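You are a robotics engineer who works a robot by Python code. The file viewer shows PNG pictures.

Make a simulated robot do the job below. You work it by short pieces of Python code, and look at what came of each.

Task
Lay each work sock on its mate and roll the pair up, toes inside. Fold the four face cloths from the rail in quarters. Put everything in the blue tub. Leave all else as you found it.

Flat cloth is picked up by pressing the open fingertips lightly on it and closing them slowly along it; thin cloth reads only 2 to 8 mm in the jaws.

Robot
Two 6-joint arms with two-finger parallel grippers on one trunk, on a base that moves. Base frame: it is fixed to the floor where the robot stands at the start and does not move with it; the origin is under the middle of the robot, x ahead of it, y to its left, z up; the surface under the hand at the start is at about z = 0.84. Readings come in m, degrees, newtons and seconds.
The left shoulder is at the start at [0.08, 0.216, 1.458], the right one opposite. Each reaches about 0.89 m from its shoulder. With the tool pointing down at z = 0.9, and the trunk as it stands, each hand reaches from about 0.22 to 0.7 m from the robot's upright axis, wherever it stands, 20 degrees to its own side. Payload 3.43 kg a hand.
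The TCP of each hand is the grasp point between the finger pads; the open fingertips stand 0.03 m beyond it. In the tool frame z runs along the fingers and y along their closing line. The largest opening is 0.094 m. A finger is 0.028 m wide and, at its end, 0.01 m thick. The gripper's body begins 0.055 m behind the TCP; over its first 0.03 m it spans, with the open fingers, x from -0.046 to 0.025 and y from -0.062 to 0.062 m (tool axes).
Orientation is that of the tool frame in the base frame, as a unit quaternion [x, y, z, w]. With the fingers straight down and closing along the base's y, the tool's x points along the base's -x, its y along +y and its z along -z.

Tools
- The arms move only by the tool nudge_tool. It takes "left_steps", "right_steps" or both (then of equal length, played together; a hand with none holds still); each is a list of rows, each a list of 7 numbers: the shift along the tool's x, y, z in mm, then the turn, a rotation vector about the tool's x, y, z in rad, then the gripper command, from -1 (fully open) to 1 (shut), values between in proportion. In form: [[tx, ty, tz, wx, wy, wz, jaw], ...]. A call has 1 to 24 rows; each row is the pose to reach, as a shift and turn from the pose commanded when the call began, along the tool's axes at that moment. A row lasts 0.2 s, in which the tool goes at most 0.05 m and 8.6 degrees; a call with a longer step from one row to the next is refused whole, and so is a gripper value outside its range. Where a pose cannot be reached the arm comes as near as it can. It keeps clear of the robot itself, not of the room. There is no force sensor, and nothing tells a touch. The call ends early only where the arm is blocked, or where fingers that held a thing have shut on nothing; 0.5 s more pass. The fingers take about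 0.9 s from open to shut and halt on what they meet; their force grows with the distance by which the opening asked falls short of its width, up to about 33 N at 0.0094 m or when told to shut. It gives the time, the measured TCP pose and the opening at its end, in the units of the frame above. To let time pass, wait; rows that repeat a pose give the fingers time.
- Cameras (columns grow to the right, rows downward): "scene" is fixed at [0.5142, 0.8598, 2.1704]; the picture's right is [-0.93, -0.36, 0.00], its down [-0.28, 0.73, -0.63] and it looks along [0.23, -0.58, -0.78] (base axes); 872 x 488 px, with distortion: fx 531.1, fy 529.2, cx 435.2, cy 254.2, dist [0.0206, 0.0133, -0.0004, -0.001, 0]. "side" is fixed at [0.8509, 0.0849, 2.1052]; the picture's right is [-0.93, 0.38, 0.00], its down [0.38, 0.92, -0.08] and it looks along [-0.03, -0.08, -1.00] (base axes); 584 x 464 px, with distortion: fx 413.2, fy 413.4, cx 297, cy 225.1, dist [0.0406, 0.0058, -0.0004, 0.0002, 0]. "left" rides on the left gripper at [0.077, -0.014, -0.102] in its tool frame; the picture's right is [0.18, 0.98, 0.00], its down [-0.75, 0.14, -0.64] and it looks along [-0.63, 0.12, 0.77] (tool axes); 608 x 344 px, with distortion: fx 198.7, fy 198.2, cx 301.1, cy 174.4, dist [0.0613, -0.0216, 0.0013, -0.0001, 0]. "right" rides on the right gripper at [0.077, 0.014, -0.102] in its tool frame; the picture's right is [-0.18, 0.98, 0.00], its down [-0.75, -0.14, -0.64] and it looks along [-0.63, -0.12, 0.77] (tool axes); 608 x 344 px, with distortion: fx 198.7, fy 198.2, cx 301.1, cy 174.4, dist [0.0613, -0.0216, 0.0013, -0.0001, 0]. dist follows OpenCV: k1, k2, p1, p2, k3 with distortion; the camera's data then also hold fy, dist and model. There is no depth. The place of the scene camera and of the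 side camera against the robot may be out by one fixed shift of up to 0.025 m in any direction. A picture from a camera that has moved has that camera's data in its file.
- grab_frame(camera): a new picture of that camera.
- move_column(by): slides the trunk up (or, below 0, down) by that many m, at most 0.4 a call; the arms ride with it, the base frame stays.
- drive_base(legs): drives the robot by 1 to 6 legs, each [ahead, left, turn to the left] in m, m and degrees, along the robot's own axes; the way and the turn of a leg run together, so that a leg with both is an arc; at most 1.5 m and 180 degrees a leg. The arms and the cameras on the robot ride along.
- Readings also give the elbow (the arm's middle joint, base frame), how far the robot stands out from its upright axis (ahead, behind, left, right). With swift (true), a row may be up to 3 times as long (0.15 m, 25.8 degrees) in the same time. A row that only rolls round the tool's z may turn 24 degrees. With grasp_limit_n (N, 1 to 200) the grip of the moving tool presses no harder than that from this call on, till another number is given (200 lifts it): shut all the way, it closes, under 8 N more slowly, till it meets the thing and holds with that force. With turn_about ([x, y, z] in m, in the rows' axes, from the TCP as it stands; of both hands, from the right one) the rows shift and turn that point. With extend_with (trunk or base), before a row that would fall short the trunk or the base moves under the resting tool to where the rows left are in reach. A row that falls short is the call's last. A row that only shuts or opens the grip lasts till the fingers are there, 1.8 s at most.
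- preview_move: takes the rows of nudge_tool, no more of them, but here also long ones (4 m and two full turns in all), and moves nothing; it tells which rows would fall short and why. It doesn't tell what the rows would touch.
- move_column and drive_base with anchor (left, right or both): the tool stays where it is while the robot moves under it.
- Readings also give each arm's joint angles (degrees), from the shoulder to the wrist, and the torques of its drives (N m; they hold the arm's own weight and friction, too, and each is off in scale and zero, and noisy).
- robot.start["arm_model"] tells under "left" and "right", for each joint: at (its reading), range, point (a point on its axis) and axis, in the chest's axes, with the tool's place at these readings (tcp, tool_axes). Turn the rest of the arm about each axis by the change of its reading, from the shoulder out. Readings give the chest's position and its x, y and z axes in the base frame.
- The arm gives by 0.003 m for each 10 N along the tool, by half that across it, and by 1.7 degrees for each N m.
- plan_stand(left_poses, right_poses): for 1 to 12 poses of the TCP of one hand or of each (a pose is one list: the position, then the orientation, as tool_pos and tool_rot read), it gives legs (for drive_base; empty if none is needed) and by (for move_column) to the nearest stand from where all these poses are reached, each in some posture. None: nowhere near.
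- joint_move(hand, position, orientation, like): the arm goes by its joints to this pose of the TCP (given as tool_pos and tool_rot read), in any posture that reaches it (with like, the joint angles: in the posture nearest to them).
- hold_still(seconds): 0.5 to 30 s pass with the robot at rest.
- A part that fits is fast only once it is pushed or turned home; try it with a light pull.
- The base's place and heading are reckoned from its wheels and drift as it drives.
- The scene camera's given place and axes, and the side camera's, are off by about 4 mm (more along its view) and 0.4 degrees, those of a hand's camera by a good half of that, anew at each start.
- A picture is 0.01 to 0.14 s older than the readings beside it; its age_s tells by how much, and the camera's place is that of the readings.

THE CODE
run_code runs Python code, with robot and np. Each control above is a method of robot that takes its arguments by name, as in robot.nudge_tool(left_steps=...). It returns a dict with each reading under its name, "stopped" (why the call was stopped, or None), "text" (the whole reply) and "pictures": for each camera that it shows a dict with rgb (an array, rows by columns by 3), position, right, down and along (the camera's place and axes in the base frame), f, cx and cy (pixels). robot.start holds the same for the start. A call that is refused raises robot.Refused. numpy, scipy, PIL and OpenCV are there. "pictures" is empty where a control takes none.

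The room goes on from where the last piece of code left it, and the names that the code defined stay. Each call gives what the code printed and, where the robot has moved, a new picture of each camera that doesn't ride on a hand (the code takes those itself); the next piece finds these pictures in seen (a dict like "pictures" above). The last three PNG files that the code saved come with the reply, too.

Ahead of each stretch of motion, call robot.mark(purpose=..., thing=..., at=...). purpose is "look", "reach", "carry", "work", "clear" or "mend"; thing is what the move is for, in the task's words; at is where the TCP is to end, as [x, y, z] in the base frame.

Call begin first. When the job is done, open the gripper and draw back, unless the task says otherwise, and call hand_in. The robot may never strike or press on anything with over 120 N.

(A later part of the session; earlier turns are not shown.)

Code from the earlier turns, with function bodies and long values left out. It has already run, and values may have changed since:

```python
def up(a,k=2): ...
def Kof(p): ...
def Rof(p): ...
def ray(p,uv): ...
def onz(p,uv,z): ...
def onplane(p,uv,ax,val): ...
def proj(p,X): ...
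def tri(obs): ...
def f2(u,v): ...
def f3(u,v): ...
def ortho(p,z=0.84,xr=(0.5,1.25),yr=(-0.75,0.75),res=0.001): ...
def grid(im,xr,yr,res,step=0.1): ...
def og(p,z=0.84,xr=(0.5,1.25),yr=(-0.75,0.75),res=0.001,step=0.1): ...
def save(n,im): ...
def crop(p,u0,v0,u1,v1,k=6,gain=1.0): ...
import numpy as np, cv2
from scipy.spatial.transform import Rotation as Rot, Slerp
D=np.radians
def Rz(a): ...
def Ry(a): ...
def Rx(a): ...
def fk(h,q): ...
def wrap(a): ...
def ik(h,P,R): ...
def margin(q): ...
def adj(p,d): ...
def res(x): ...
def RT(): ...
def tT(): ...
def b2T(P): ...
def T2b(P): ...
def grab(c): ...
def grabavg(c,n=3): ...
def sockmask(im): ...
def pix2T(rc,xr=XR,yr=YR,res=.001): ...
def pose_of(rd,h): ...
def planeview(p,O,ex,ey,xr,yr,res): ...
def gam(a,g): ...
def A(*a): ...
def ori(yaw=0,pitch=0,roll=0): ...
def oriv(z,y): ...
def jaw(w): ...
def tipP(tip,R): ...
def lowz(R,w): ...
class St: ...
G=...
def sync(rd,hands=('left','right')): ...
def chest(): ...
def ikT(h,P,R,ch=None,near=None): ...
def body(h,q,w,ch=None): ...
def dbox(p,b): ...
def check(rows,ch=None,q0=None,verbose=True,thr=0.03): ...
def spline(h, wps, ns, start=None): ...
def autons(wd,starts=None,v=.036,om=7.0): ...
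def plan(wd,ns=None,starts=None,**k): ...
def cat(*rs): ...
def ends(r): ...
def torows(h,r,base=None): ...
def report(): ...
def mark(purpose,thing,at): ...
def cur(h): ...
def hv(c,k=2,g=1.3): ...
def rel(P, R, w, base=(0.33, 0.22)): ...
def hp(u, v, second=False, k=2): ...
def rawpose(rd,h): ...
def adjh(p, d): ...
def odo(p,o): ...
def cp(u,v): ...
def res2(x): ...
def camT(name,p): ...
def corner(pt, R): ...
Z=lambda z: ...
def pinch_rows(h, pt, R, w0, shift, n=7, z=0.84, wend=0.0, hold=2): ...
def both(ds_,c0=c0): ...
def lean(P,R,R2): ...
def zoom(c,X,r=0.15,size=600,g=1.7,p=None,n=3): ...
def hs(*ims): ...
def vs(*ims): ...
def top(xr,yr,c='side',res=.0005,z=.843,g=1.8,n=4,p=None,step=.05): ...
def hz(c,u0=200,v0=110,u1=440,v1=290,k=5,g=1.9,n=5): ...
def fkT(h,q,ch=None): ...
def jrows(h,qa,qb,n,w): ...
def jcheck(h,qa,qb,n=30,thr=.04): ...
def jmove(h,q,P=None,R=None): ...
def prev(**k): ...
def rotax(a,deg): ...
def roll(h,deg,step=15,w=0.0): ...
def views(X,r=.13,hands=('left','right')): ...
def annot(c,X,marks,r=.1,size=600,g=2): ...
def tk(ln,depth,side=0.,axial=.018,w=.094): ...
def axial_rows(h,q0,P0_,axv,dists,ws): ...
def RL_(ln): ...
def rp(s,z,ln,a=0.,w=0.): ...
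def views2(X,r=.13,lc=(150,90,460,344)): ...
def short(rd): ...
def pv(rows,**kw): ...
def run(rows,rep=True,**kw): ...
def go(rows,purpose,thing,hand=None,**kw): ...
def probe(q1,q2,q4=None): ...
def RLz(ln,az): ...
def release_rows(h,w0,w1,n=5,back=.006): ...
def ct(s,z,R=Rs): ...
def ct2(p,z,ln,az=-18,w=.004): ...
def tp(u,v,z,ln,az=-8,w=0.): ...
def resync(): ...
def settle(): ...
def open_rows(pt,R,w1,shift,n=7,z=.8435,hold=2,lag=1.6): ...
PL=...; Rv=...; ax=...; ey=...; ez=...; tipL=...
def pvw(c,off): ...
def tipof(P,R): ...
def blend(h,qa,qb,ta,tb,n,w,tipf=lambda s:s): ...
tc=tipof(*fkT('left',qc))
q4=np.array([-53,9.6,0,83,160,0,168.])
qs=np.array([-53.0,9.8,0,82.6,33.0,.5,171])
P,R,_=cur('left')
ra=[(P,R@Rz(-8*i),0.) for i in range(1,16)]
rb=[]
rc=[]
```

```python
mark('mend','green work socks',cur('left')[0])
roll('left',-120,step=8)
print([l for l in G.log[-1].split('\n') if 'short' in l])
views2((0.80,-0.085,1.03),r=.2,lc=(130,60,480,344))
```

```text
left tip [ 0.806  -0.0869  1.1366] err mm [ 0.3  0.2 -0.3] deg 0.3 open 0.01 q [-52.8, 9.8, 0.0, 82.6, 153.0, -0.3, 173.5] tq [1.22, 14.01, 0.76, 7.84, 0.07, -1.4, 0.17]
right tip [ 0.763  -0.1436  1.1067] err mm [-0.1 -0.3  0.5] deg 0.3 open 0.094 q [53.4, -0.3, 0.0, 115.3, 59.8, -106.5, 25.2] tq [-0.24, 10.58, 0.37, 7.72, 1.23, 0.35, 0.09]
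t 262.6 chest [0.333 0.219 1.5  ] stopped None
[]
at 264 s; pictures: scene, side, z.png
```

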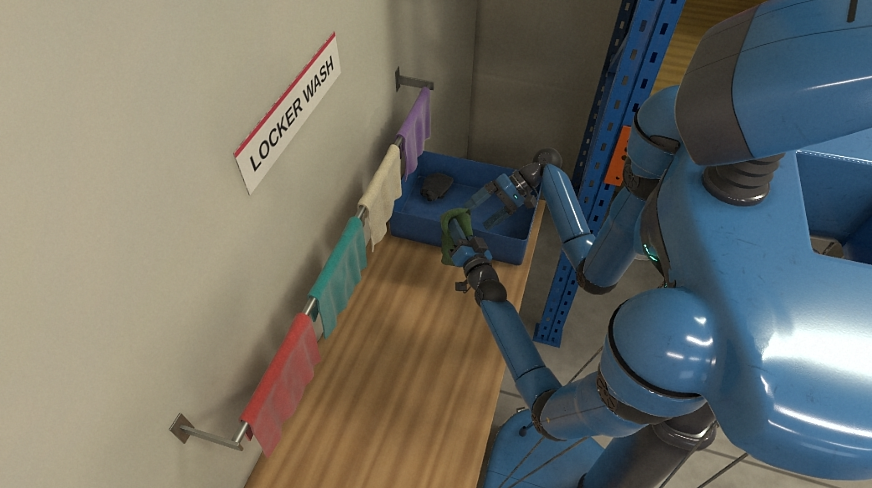

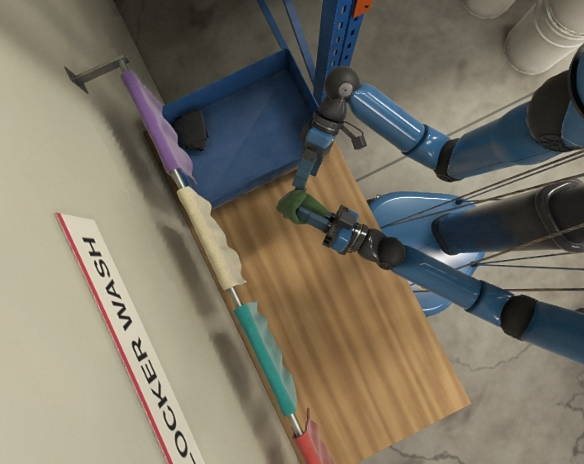

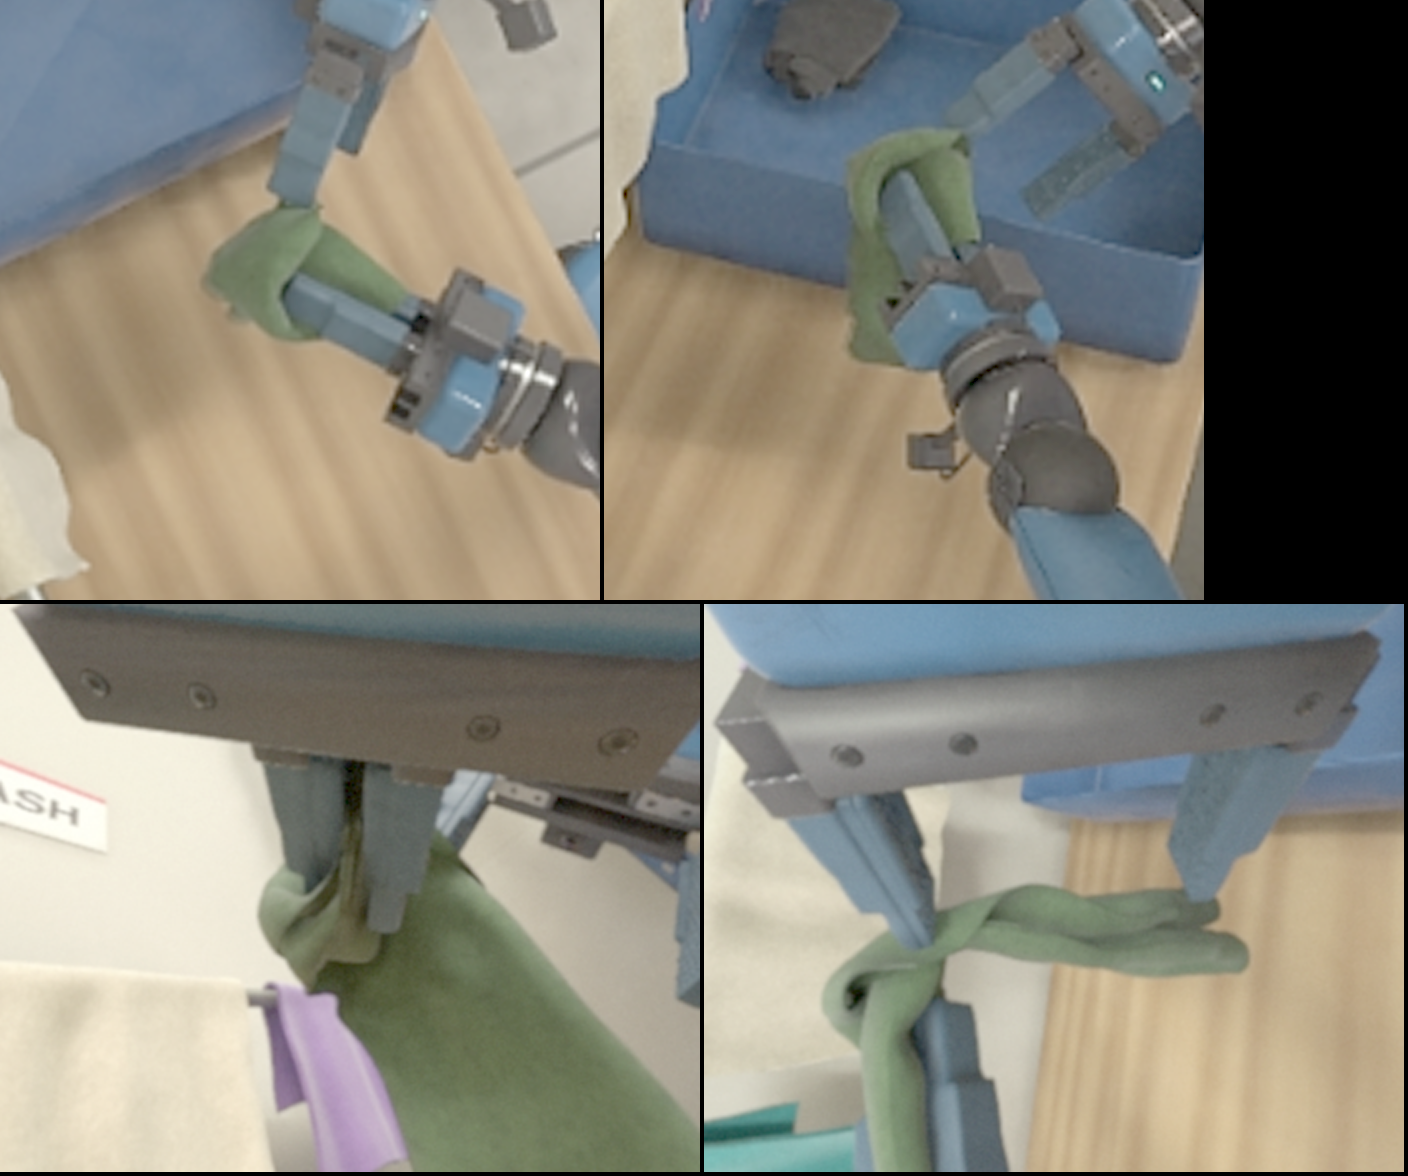

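```python
qs=np.array([-52.8,9.8,0,82.6,155,0,171.])
qd=np.array([-52,46,0,62,162,100,165.])
print(tipof(*fkT('left',qd)),fkT('left',qd)[1][:,2])
t0=tipof(*cur('left')[:2]);td=A(.845,-.02,1.15)
r1=blend('left',qs,qd,t0,td,11,0.,lambda s:np.sin(s*np.pi/2))
q=qs
for P,R,w in r1:
    q=ikT('left',P,R,near=q);print(np.round(q,0),tipof(P,R).round(3))
rr=[cur('left')]+r1
print([round(np.degrees(Rot.from_matrix(a[1].T@b[1]).magnitude()),1) for a,b in zip(rr,rr[1:])])
print(pv({'left':r1}))
```

```text
[ 0.856  -0.0191  1.1159] [ 0.3164  0.0886 -0.9445]
[-54.   9.   0.  89. 160.  14. 166.] [ 0.811 -0.077  1.139]
[-54.  10.   0.  94. 160.  26. 166.] [ 0.817 -0.068  1.141]
[-55.  11.   0.  97. 160.  39. 165.] [ 0.822 -0.059  1.142]
[-55.  14.   0.  99. 160.  51. 164.] [ 0.827 -0.051  1.144]
[-55.  17.   0.  99. 160.  62. 164.] [ 0.831 -0.043  1.146]
[-55.  21.   0.  97. 160.  72. 163.] [ 0.835 -0.036  1.147]
[-55.  26.   0.  95. 160.  81. 163.] [ 0.839 -0.031  1.148]
[-54.  31.   0.  90. 160.  89. 163.] [ 0.841 -0.026  1.149]
[-54.  36.   0.  84. 160.  96. 163.] [ 0.843 -0.023  1.149]
[-53.  41.   0.  77. 161. 102. 163.] [ 0.845 -0.021  1.15 ]
[-53.  47.   0.  67. 161. 106. 164.] [ 0.845 -0.02   1.15 ]
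[np.float64(8.2), np.float64(7.8), np.float64(7.8), np.float64(7.8), np.float64(7.8), np.float64(7.8), np.float64(7.8), np.float64(7.8), np.float64(7.8), np.float64(7.8), np.float64(7.8)]
True
at 264 s; pictures: scene, side
```

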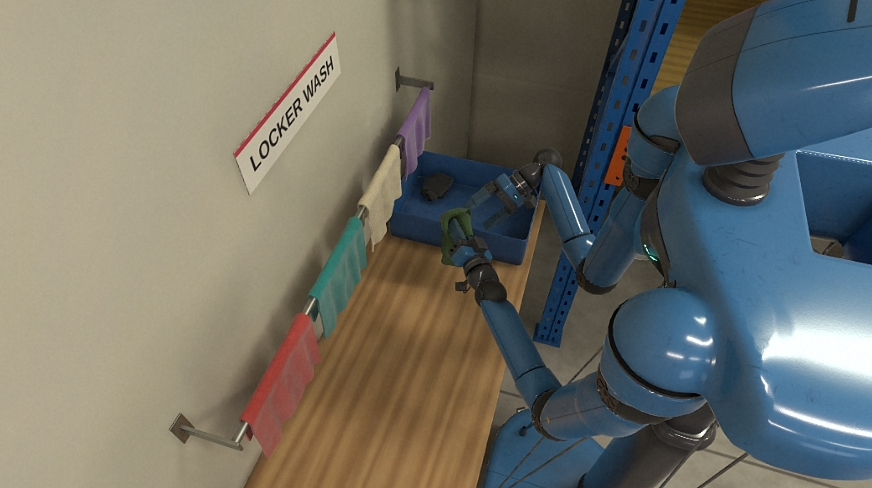

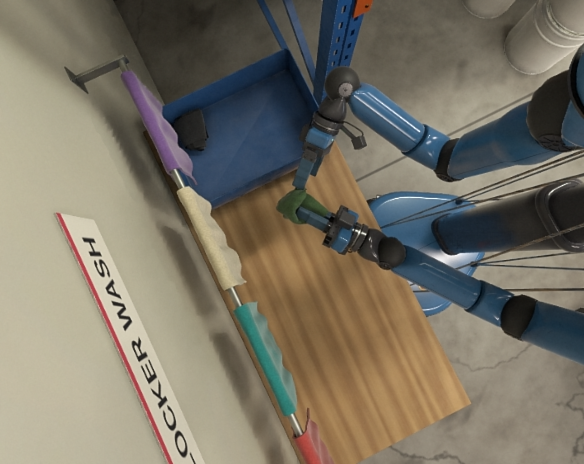

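```python
mark('mend','green work socks',r1[-1][0])
run({'left':r1})
views2((0.84,-0.03,1.03),r=.2,lc=(130,60,480,344))
```

```text
left tip [ 0.8454 -0.0206  1.1492] err mm [ 0.4 -0.6 -0.8] deg 0.3 open 0.01 q [-52.9, 46.6, 0.0, 67.2, 161.4, 105.9, 164.2] tq [0.84, 21.48, 0.46, 6.44, -0.36, -0.39, 0.01]
right tip [ 0.7633 -0.1442  1.1063] err mm [ 0.2 -1.   0.1] deg 0.2 open 0.094 q [53.4, -0.3, 0.0, 115.3, 59.7, -106.5, 25.2] tq [-0.19, 10.66, 0.71, 7.32, 1.4, 0.25, 0.07]
t 266.2 chest [0.334 0.218 1.5  ] stopped None
at 268 s; pictures: scene, side, z.png
```

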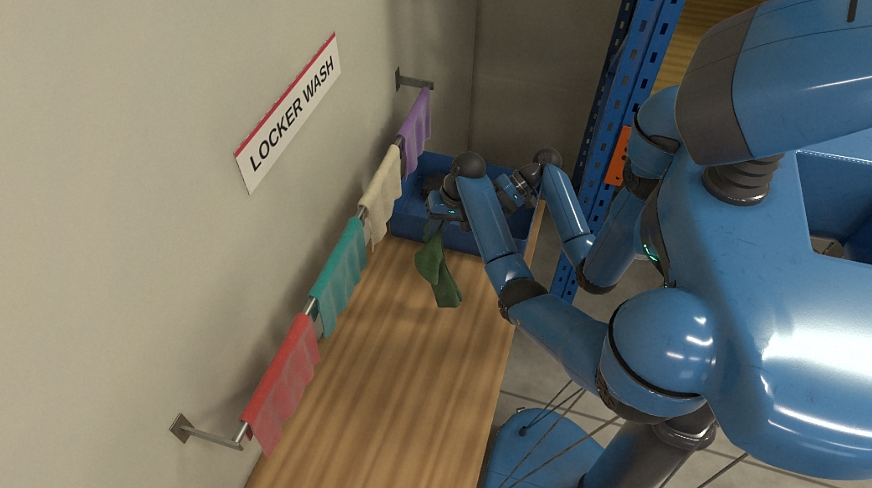

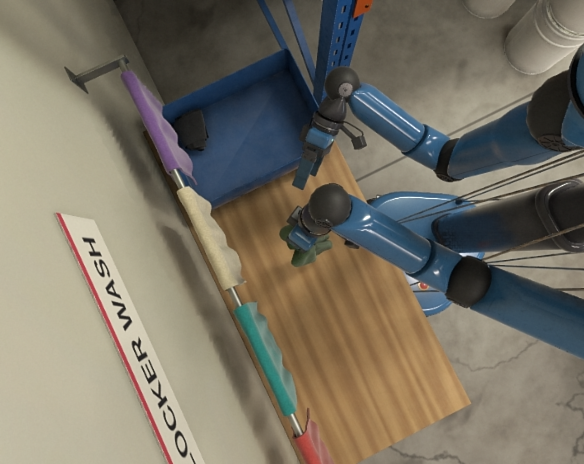

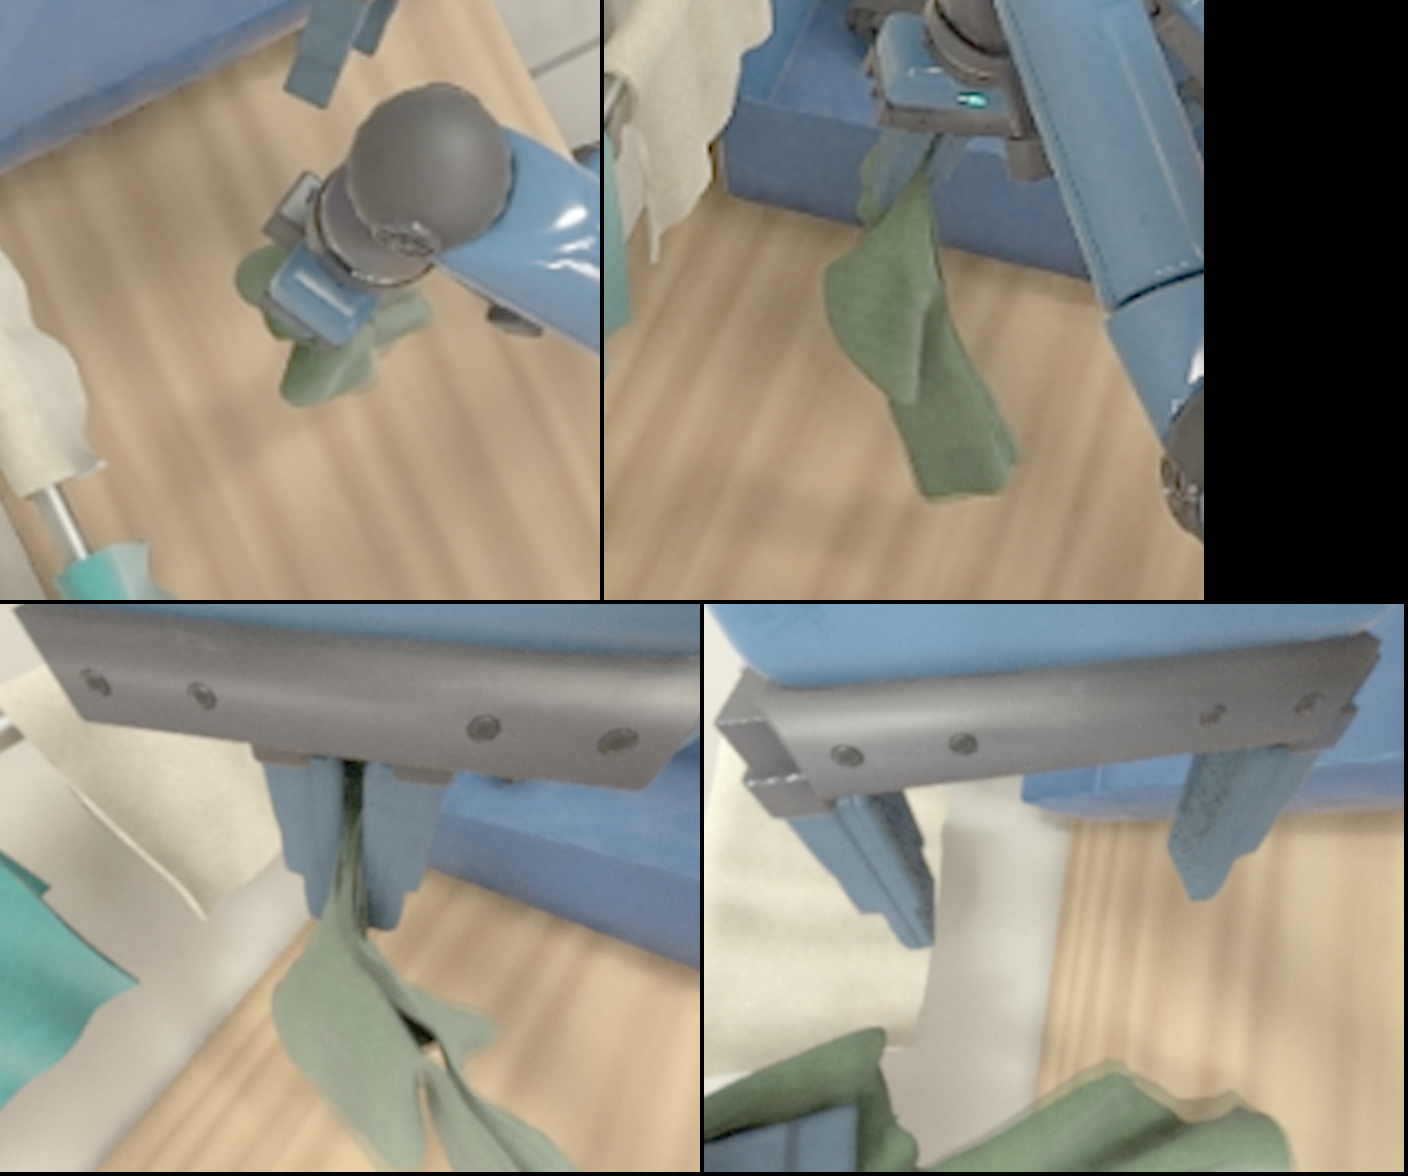

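```python
qe=np.array([-52.9,46.6,0,67.2,161.4,105.9,164.2]);q4=np.array([-53,9.6,0,83,160,0,166.])
r3=blend('left',qe,q4,td,tc,12,0.,lambda s:s*s)
if pv({'left':r3}):
    mark('mend','green work socks',r3[-1][0]);run({'left':r3})
    import time; time.sleep(1.5)
    views2((0.80,-0.085,1.0),r=.2,lc=(130,60,480,344))
    save('r.png',hv('right'))
```

```text
left tip [ 0.8041 -0.087   1.1367] err mm [ 0.3 -0.  -0.3] deg 0.1 open 0.01 q [-53.0, 9.6, 0.0, 83.2, 164.7, 0.2, 161.3] tq [0.63, 13.4, 0.6, 7.98, -0.03, -1.3, 0.1]
right tip [ 0.7632 -0.1437  1.1066] err mm [ 0.1 -0.4  0.4] deg 0.2 open 0.094 q [53.4, -0.3, 0.0, 115.3, 59.7, -106.5, 25.2] tq [-0.5, 10.35, 0.91, 7.11, 1.31, 0.35, 0.03]
t 274.1 chest [0.334 0.218 1.5  ] stopped None
at 276 s; pictures: scene, side, z.png, r.png
```

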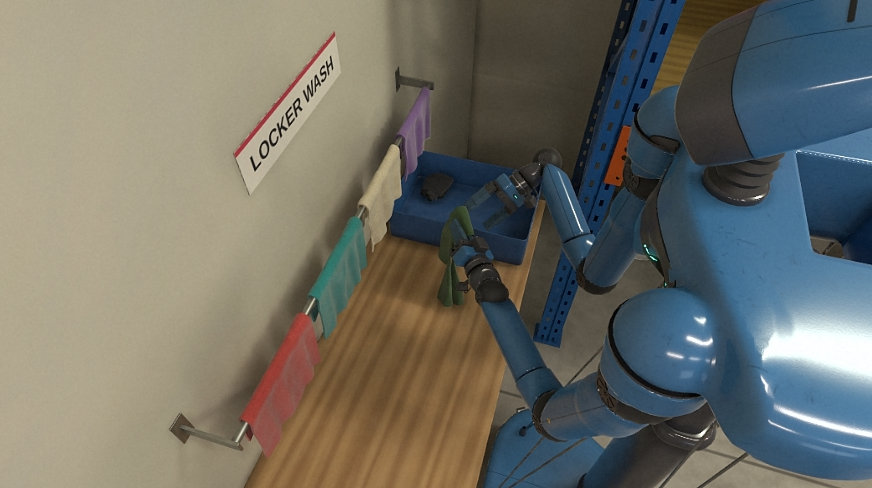

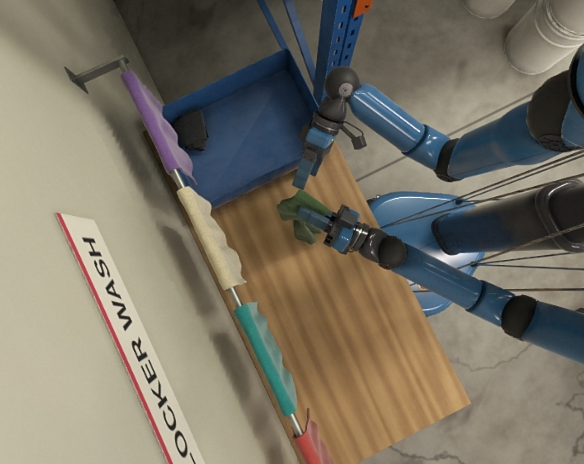

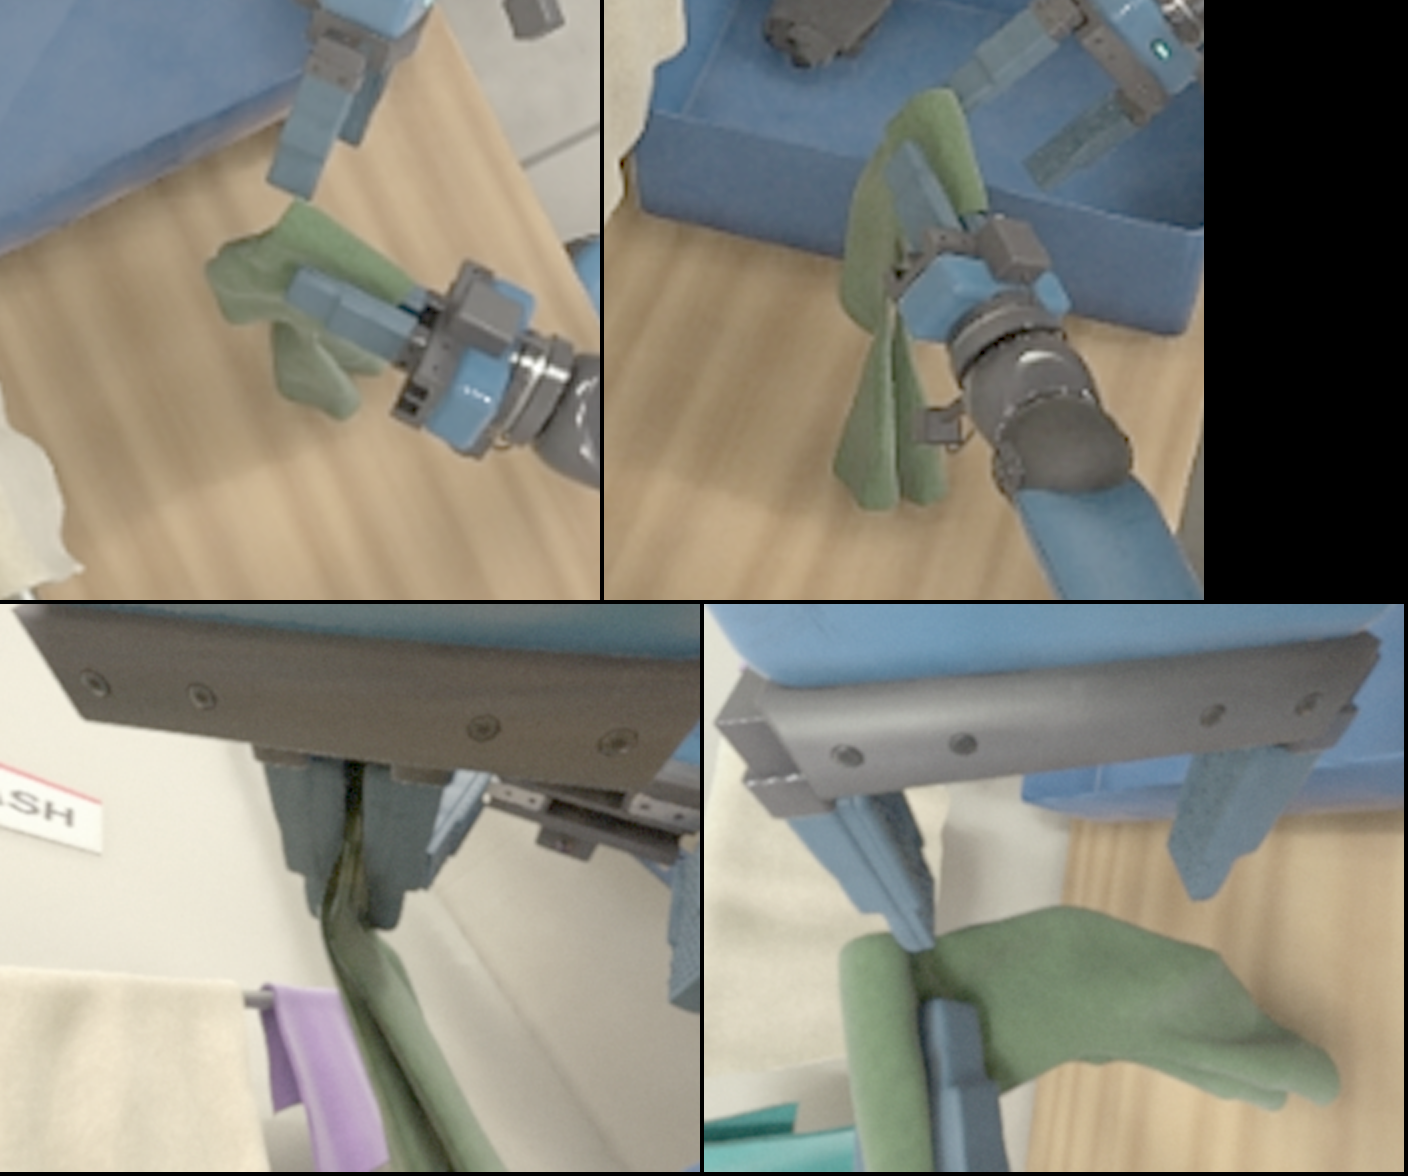

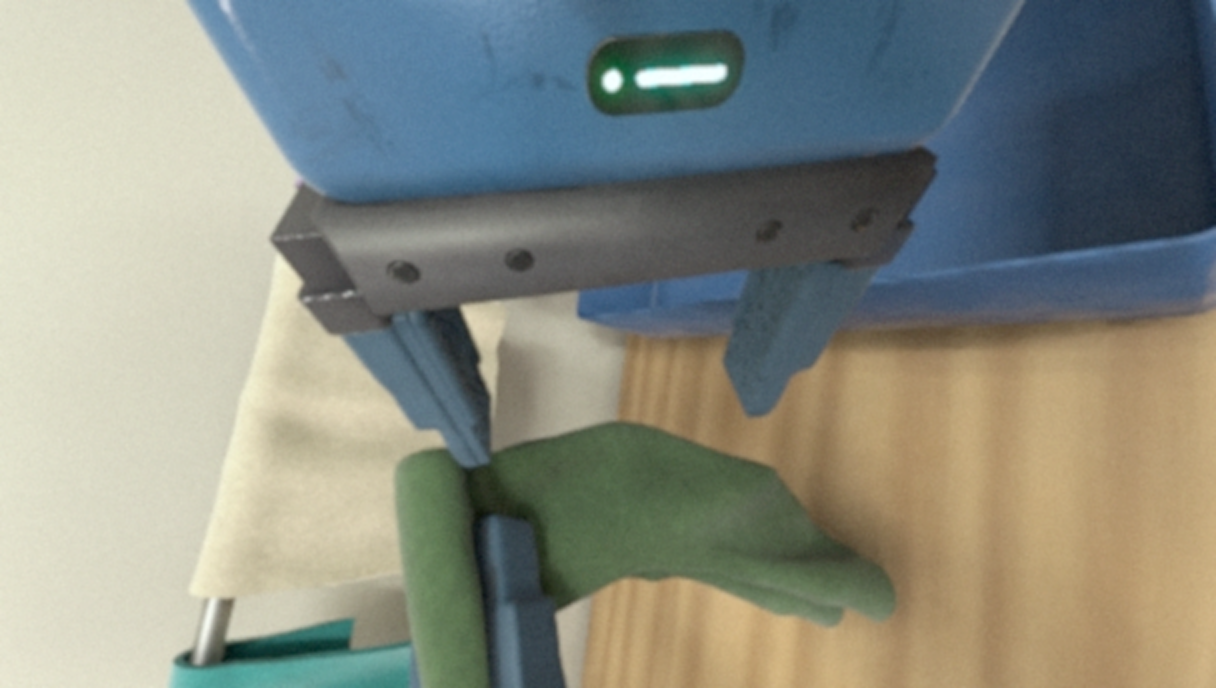

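```python
P,R,_=cur('left');tl=tipof(P,R);axh=A(R[0,2],R[1,2],0);axh/=np.linalg.norm(axh);eyh=np.cross(Z(1),axh)
def vplane(c,org,e1,e2,r1,r2,res=.0005,g=1.9,step=.02,p=None):
    p=p or grabavg(c,4)
    a=np.arange(r1[0],r1[1],res);b=np.arange(r2[1],r2[0],-res);AA,BB=np.meshgrid(a,b)
    X=org+AA[...,None]*e1+BB[...,None]*e2;uv=proj(p,X.reshape(-1,3)).reshape(*AA.shape,2).astype(np.float32)
    im=gam(cv2.remap(p['rgb'],uv[...,0],uv[...,1],cv2.INTER_CUBIC),g).copy()
    for x in np.arange(np.ceil(r1[0]/step)*step,r1[1],step):
        i=int((x-r1[0])/res);im[::4,i]=(255,255,0);cv2.putText(im,'%.2f'%x,(i+1,10),0,.3,(255,0,0),1)
    for y in np.arange(np.ceil(r2[0]/step)*step,r2[1],step):
        j=min(int((r2[1]-y)/res),im.shape[0]-1);im[j,::4]=(255,255,0);cv2.putText(im,'%.2f'%y,(1,j-2),0,.3,(255,0,0),1)
    return im
save('z.png',hs(vplane('right',tl+.015*eyh,axh,Z(1),(-.12,.12),(-.32,.06)),vplane('scene',tl+.015*eyh,axh,Z(1),(-.12,.12),(-.32,.06))))
```

```text
at 276 s; pictures: z.png
```

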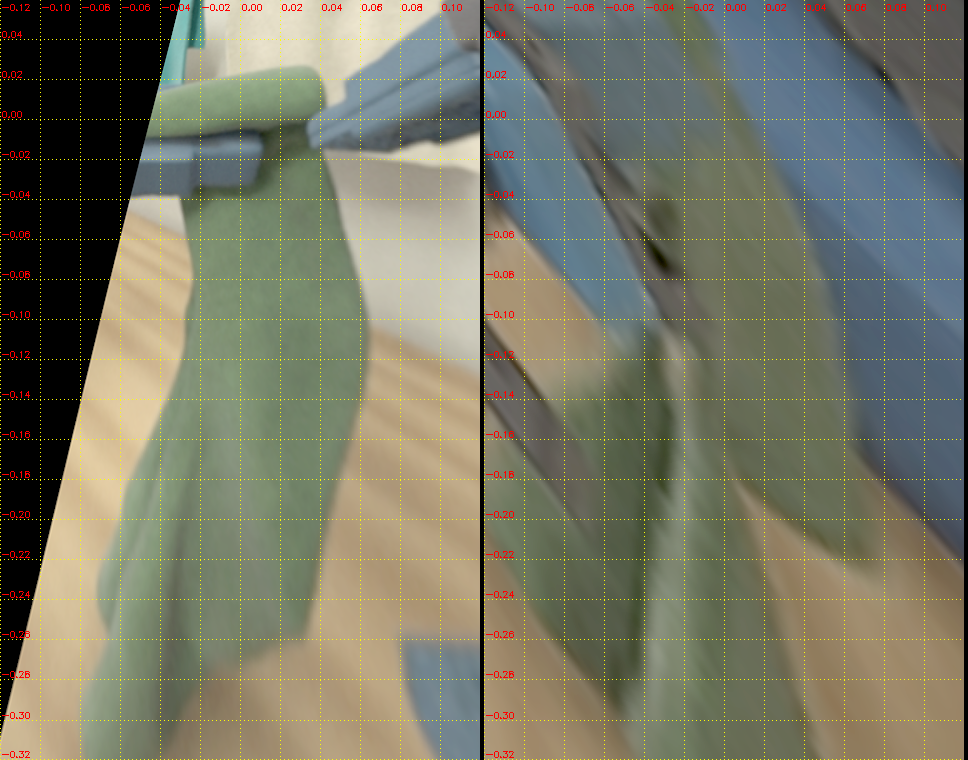

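```python
def setspindle(q=None,PR=None):
    global tipL,ax,ey,ez,Rv,PL
    P,R=PR if PR is not None else fkT('left',q)
    PL=P.copy();tipL=tipof(P,R);ax=R[:,2].copy();ey=np.cross(Z(1),ax);ey/=np.linalg.norm(ey);ez=np.cross(ax,ey);Rv=np.c_[-ax,ey,-ez]
qr=np.array([53.4,-.3,0,115.3,59.7,-106.5,25.2])
for j4 in (83,79,75.5):
    setspindle(np.array([-53,9.6,0,j4,0,0,0.]))
    print(j4,tipL.round(3))
    for ln,d in [(56,-.1),(42,-.055),(34,-.022),(26,.012),(18,.04),(26,.04),(34,.04)]:
        P,R,w=tk(ln,d,0,.021);print('  ',ln,d,np.round(ikT('right',P,R,near=qr),0))
```

```text
83 [ 0.804 -0.087  1.137]
   56 -0.1 [  56.    3.    0.  129.   64. -113.   33.]
   42 -0.055 [  41.    7.    0.  130.   46. -116.   39.]
   34 -0.022 [  33.    9.    0.  127.   35. -116.   40.]
   26 0.012 [  26.   10.    0.  123.   24. -116.   40.]
   18 0.04 [  21.   11.    0.  118.   15. -116.   40.]
   26 0.04 [  24.    9.    0.  119.   23. -111.   40.]
   34 0.04 [  28.    6.    0.  120.   31. -105.   38.]
79 [ 0.803 -0.085  1.098]
   56 -0.1 [  56.    1.    0.  122.   62. -111.   29.]
   42 -0.055 [  42.    5.    0.  124.   46. -112.   36.]
   34 -0.022 [  34.    6.    0.  122.   35. -112.   38.]
   26 0.012 [  27.    8.    0.  117.   26. -112.   39.]
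   18 0.04 [  22.    9.    0.  112.   17. -112.   39.]
   26 0.04 [  25.    7.    0.  114.   25. -107.   38.]
   34 0.04 [  28.    4.    0.  114.   32. -102.   36.]
75.5 [ 0.8   -0.082  1.065]
   56 -0.1 [  56.    0.    0.  117.   61. -110.   26.]
   42 -0.055 [  42.    3.    0.  119.   45. -110.   34.]
   34 -0.022 [  34.    5.    0.  116.   36. -109.   36.]
   26 0.012 [  27.    6.    0.  112.   27. -109.   38.]
   18 0.04 [  22.    8.    0.  107.   19. -109.   39.]
   26 0.04 [  26.    6.    0.  108.   26. -104.   37.]
   34 0.04 [ 29.   3.   0. 108.  33. -99.  35.]
at 276 s; pictures: none, as the robot has not moved
```

```python
setspindle(PR=cur('left')[:2])
wp=tk(54,-.08,0,.022);print(np.round(ikT('right',wp[0],wp[1],near=qr),0))
Pr,Rr,_=cur('right');n=24
rv=Rot.from_matrix(Rr.T@wp[1]).as_rotvec()
rrows=[(Pr+(wp[0]-Pr)*min(1,i/4),Rr@Rot.from_rotvec(rv*min(1,i/4)).as_matrix(),.094) for i in range(1,n+1)]
if pv({'right':rrows[:5]}):
    P,R,_=cur('left')
    mark('work','green work socks',P)
    rd=robot.nudge_tool(left_steps=[[0,0,0,0,0,float(D(15*i)),jaw(0.)] for i in range(1,n+1)],right_steps=torows('right',rrows))
    G.rd=rd;G.log.append(rd['text']);G.cmd['left']=(P,R@Rz(360));G.cmd['right']=(rrows[-1][0],rrows[-1][1]);report()
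    print([l for l in G.log[-1].split('\n') if 'short' in l])
    views2(tipL-Z(.03),r=.13,lc=(130,60,480,344))
```

```text
[  52.    3.    0.  128.   60. -111.   34.]
left tip [ 0.804  -0.0874  1.1368] err mm [ 0.1 -0.5 -0.2] deg 0.1 open 0.0096 q [-53.1, 9.7, 0.0, 83.0, -17.2, -0.3, -16.8] tq [1.0, 13.71, 0.69, 7.65, -0.16, 1.03, 0.1]
right tip [ 0.7643 -0.1419  1.185 ] err mm [ 0.4 -0.3  0. ] deg 0.3 open 0.094 q [52.2, 3.4, 0.0, 128.0, 60.3, -111.3, 33.4] tq [-0.41, 10.65, 0.86, 6.28, 1.01, 0.68, 0.1]
t 281.1 chest [0.333 0.219 1.5  ] stopped None
[]
at 282 s; pictures: scene, side, z.png
```

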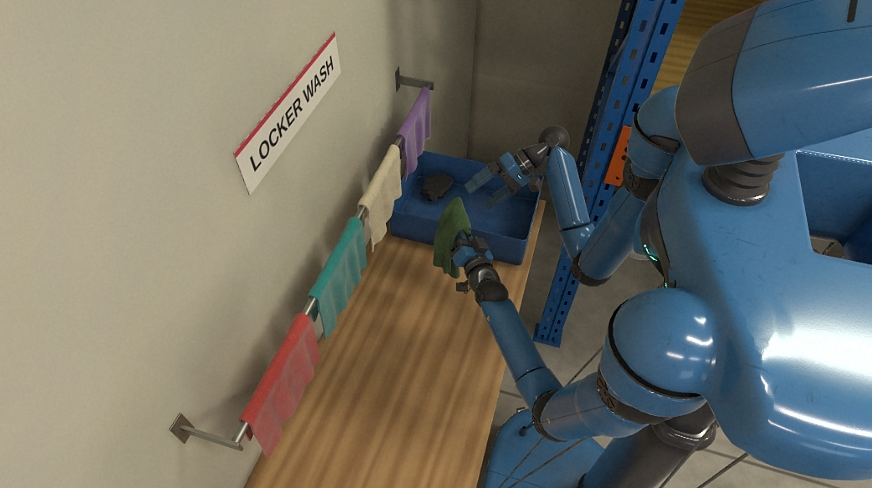

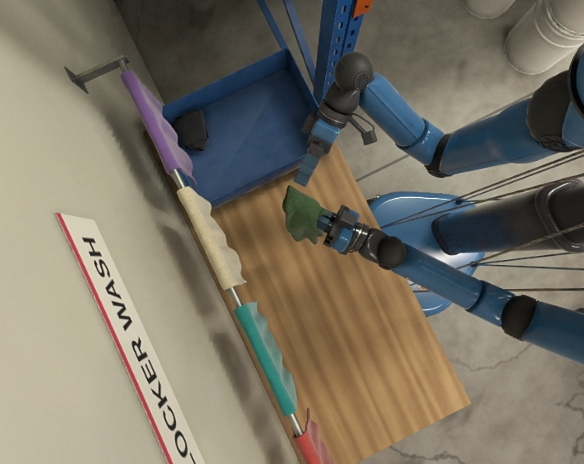

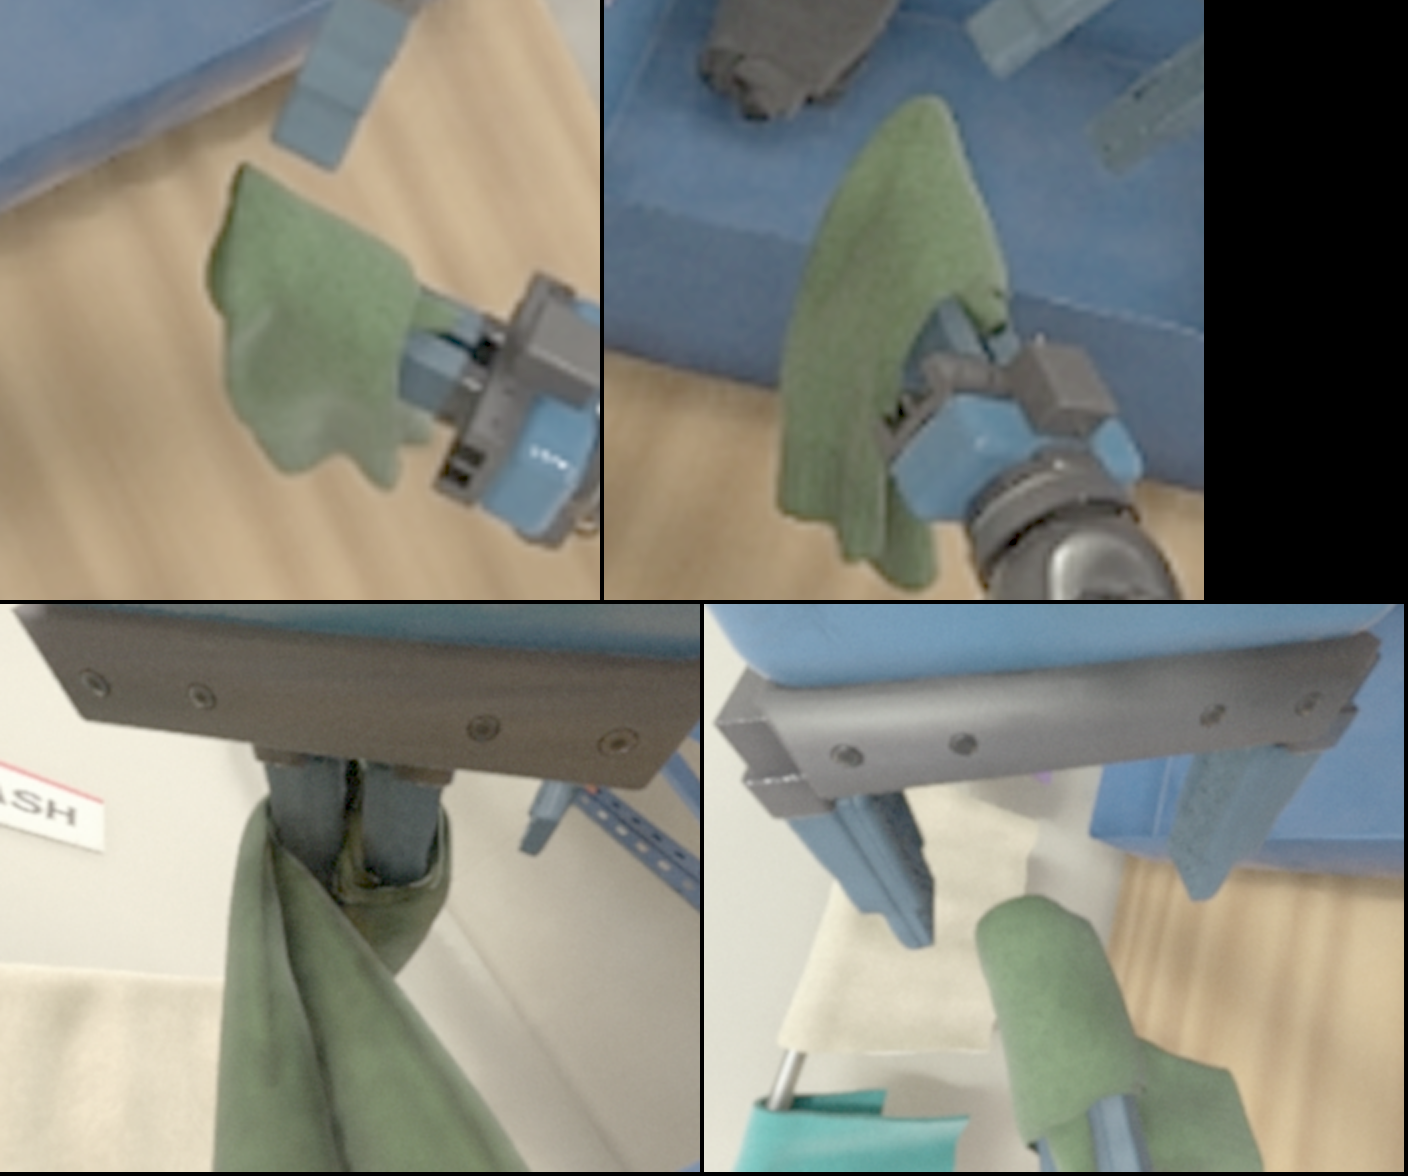

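```python
mark('work','green work socks',cur('left')[0])
roll('left',165,step=15)
views2(tipL-Z(.02),r=.11,lc=(130,60,480,344))
```

```text
left tip [ 0.8039 -0.0868  1.1368] err mm [ 0.3  0.3 -0.3] deg 0.4 open 0.0093 q [-52.8, 9.6, 0.0, 83.1, -99.9, 0.5, -99.3] tq [0.64, 13.26, 0.59, 8.21, -0.08, -0.34, 0.11]
right tip [ 0.7643 -0.142   1.185 ] err mm [ 0.4 -0.4  0. ] deg 0.3 open 0.094 q [52.2, 3.4, 0.0, 128.0, 60.3, -111.3, 33.3] tq [-0.47, 10.7, 0.42, 6.45, 0.99, 0.64, 0.11]
t 284.5 chest [0.334 0.219 1.5  ] stopped None
at 285 s; pictures: scene, side, z.png
```

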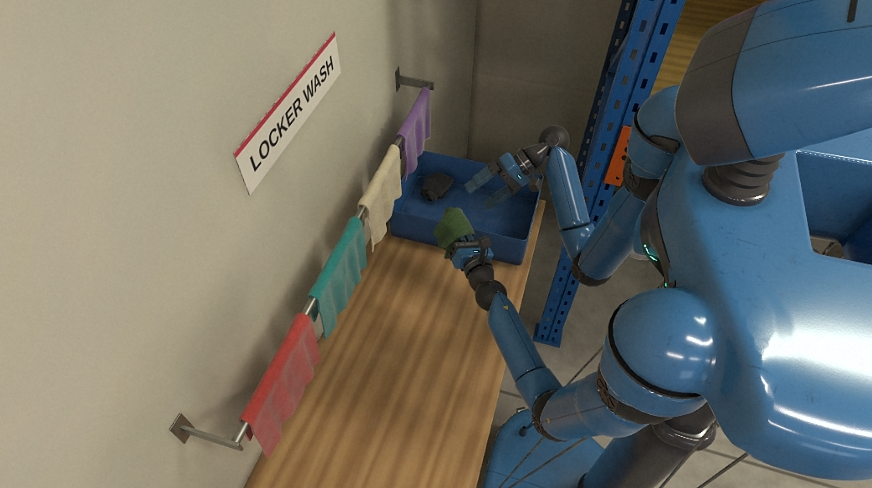

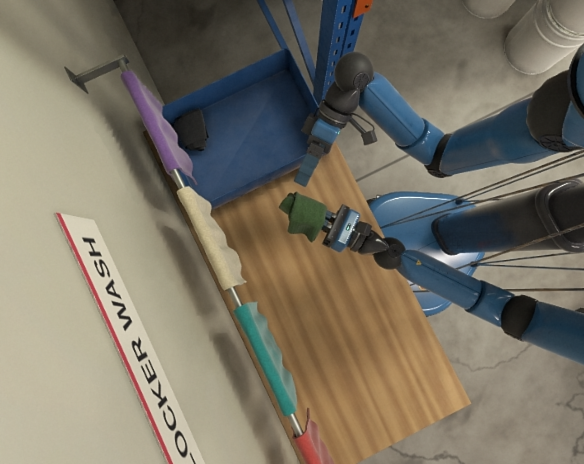

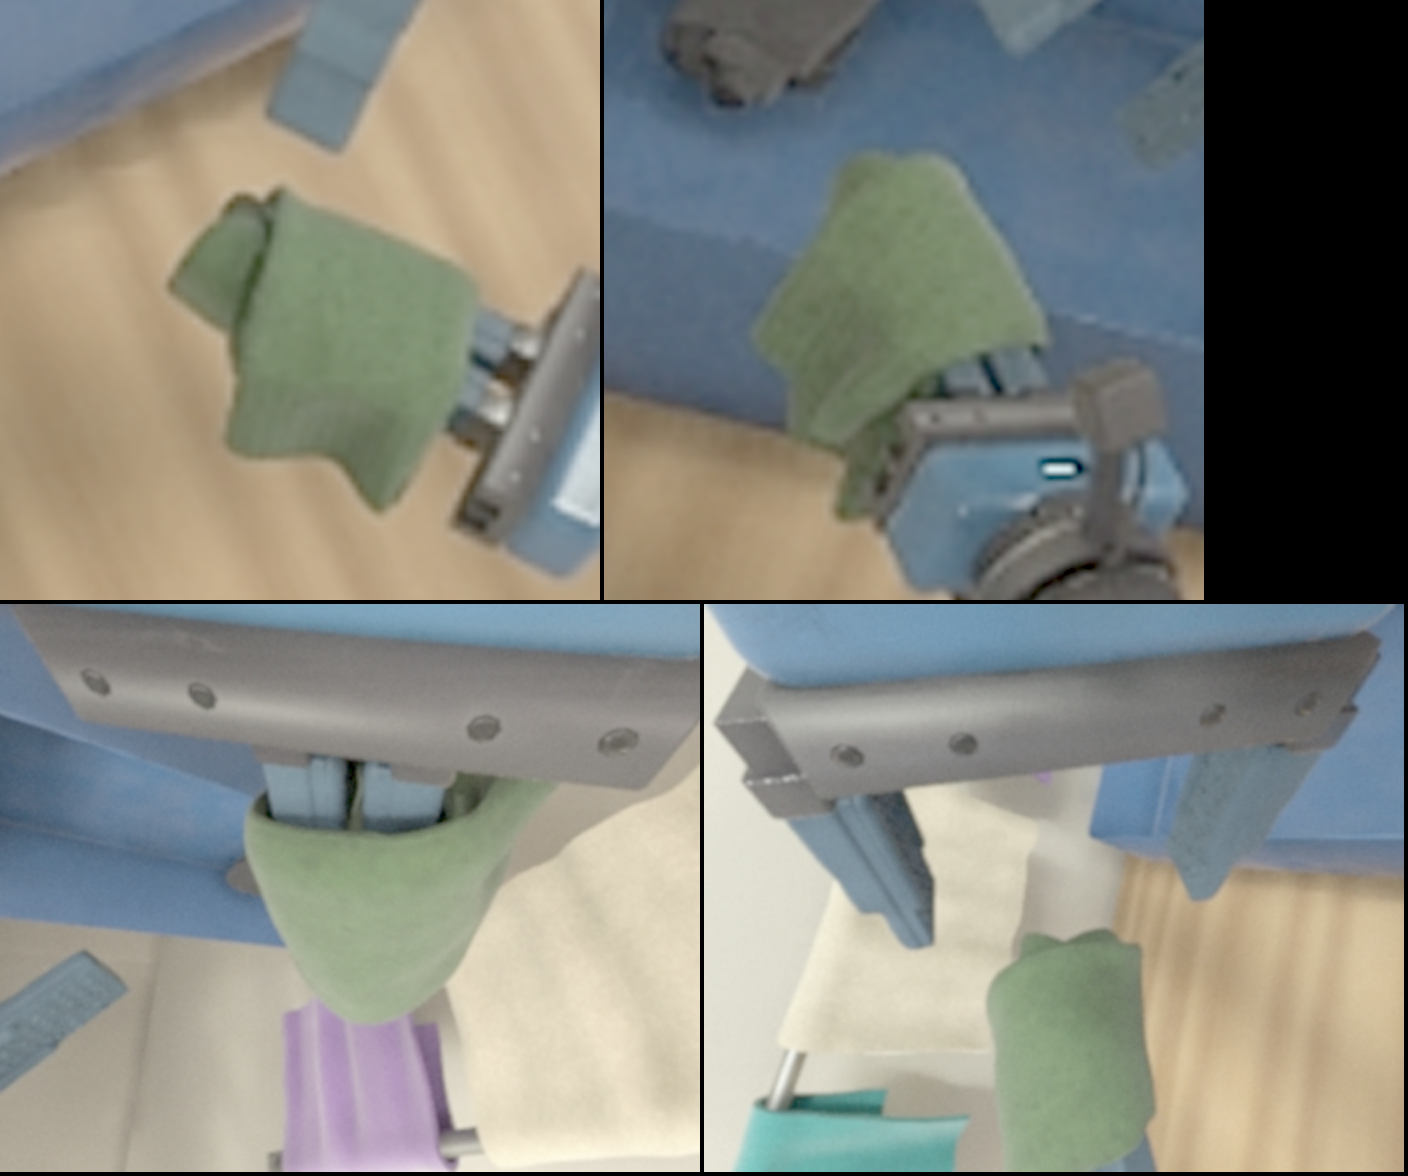

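```python
setspindle(PR=cur('left')[:2])
a=vplane('side',tipL+.018*ez,ax,ey,(-.1,.08),(-.06,.09),res=.00025,step=.01,g=2)
b=vplane('right',tipL-.02*ey,ax,ez,(-.1,.08),(-.09,.06),res=.00025,step=.01,g=2)
save('z.png',hs(a,b))
print(cur('left')[1][:,0]@ey,cur('left')[1][:,0]@ez)
```

```text
-0.3255845687504814 0.9455228611174189
at 285 s; pictures: z.png
```

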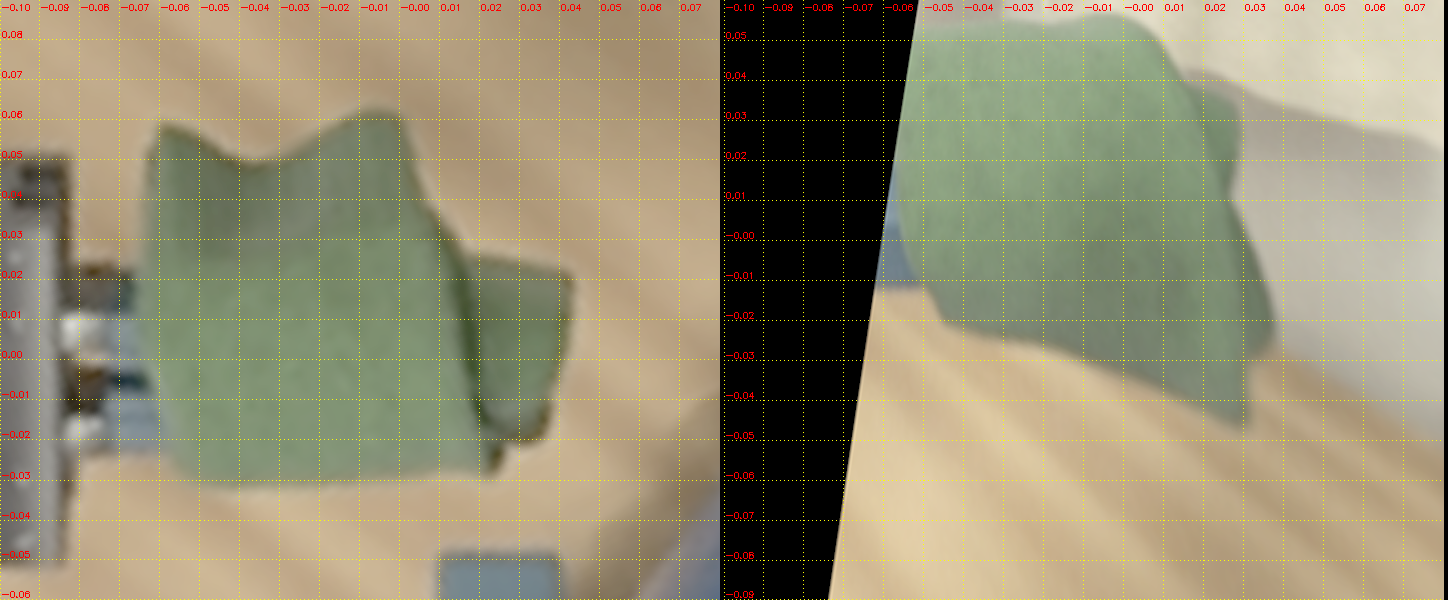

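```python
ps=grabavg('scene',5);pd=grabavg('side',5)
for X in [tipL-.061*ax+.058*ey+.018*ez,tipL-.003*ax+.061*ey+.018*ez]:
    d=X-pd['position'];pts=[pd['position']+d*(tipL[2]+dz-pd['position'][2])/d[2] for dz in np.arange(.02,-.081,-.02)]
    for Y in pts:
        uv=proj(ps,Y)[0];print(np.round([(Y-tipL)@ax,(Y-tipL)@ey,(Y-tipL)@ez],3),uv.round(1))
c0=(425,200);k=9
im=up(gam(ps['rgb'][200:275,425:490].copy(),2.2),k).copy()
for X in [tipL-.061*ax+.058*ey+.018*ez,tipL-.003*ax+.061*ey+.018*ez]:
    d=X-pd['position']
    for dz in np.arange(.02,-.081,-.02):
        Y=pd['position']+d*(tipL[2]+dz-pd['position'][2])/d[2];uv=proj(ps,Y)[0]
        cv2.circle(im,(int((uv[0]-425+.5)*k),int((uv[1]-200+.5)*k)),3,(255,0,0),-1)
save('z.png',im)
for ln,d in [(54,-.08),(50,-.04),(46,0),(44,.038)]:
    P,R,w=tk(ln,d,0,.021);print('  ',ln,d,np.round(ikT('right',P,R,near=qr),0))
```

```text
[-0.061  0.058  0.023] [441.3 240.2]
[-0.062  0.057  0.003] [441.6 245.3]
[-0.063  0.056 -0.017] [442.  250.3]
[-0.064  0.055 -0.037] [442.3 255.2]
[-0.065  0.054 -0.057] [442.6 260. ]
[-0.067  0.053 -0.077] [443.  264.7]
[-0.003  0.061  0.02 ] [432.3 224.1]
[-0.003  0.06   0.   ] [432.6 229. ]
[-0.003  0.059 -0.02 ] [432.8 233.7]
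[-0.003  0.058 -0.04 ] [433.1 238.4]
[-0.003  0.057 -0.06 ] [433.3 242.9]
[-0.003  0.056 -0.08 ] [433.6 247.3]
   54 -0.08 [  52.    3.    0.  128.   60. -111.   34.]
   50 -0.04 [  44.    3.    0.  127.   52. -107.   34.]
   46 0 [  37.    3.    0.  124.   45. -104.   35.]
   44 0.038 [ 32.   3.   0. 120.  40. -99.  35.]
at 285 s; pictures: z.png
```

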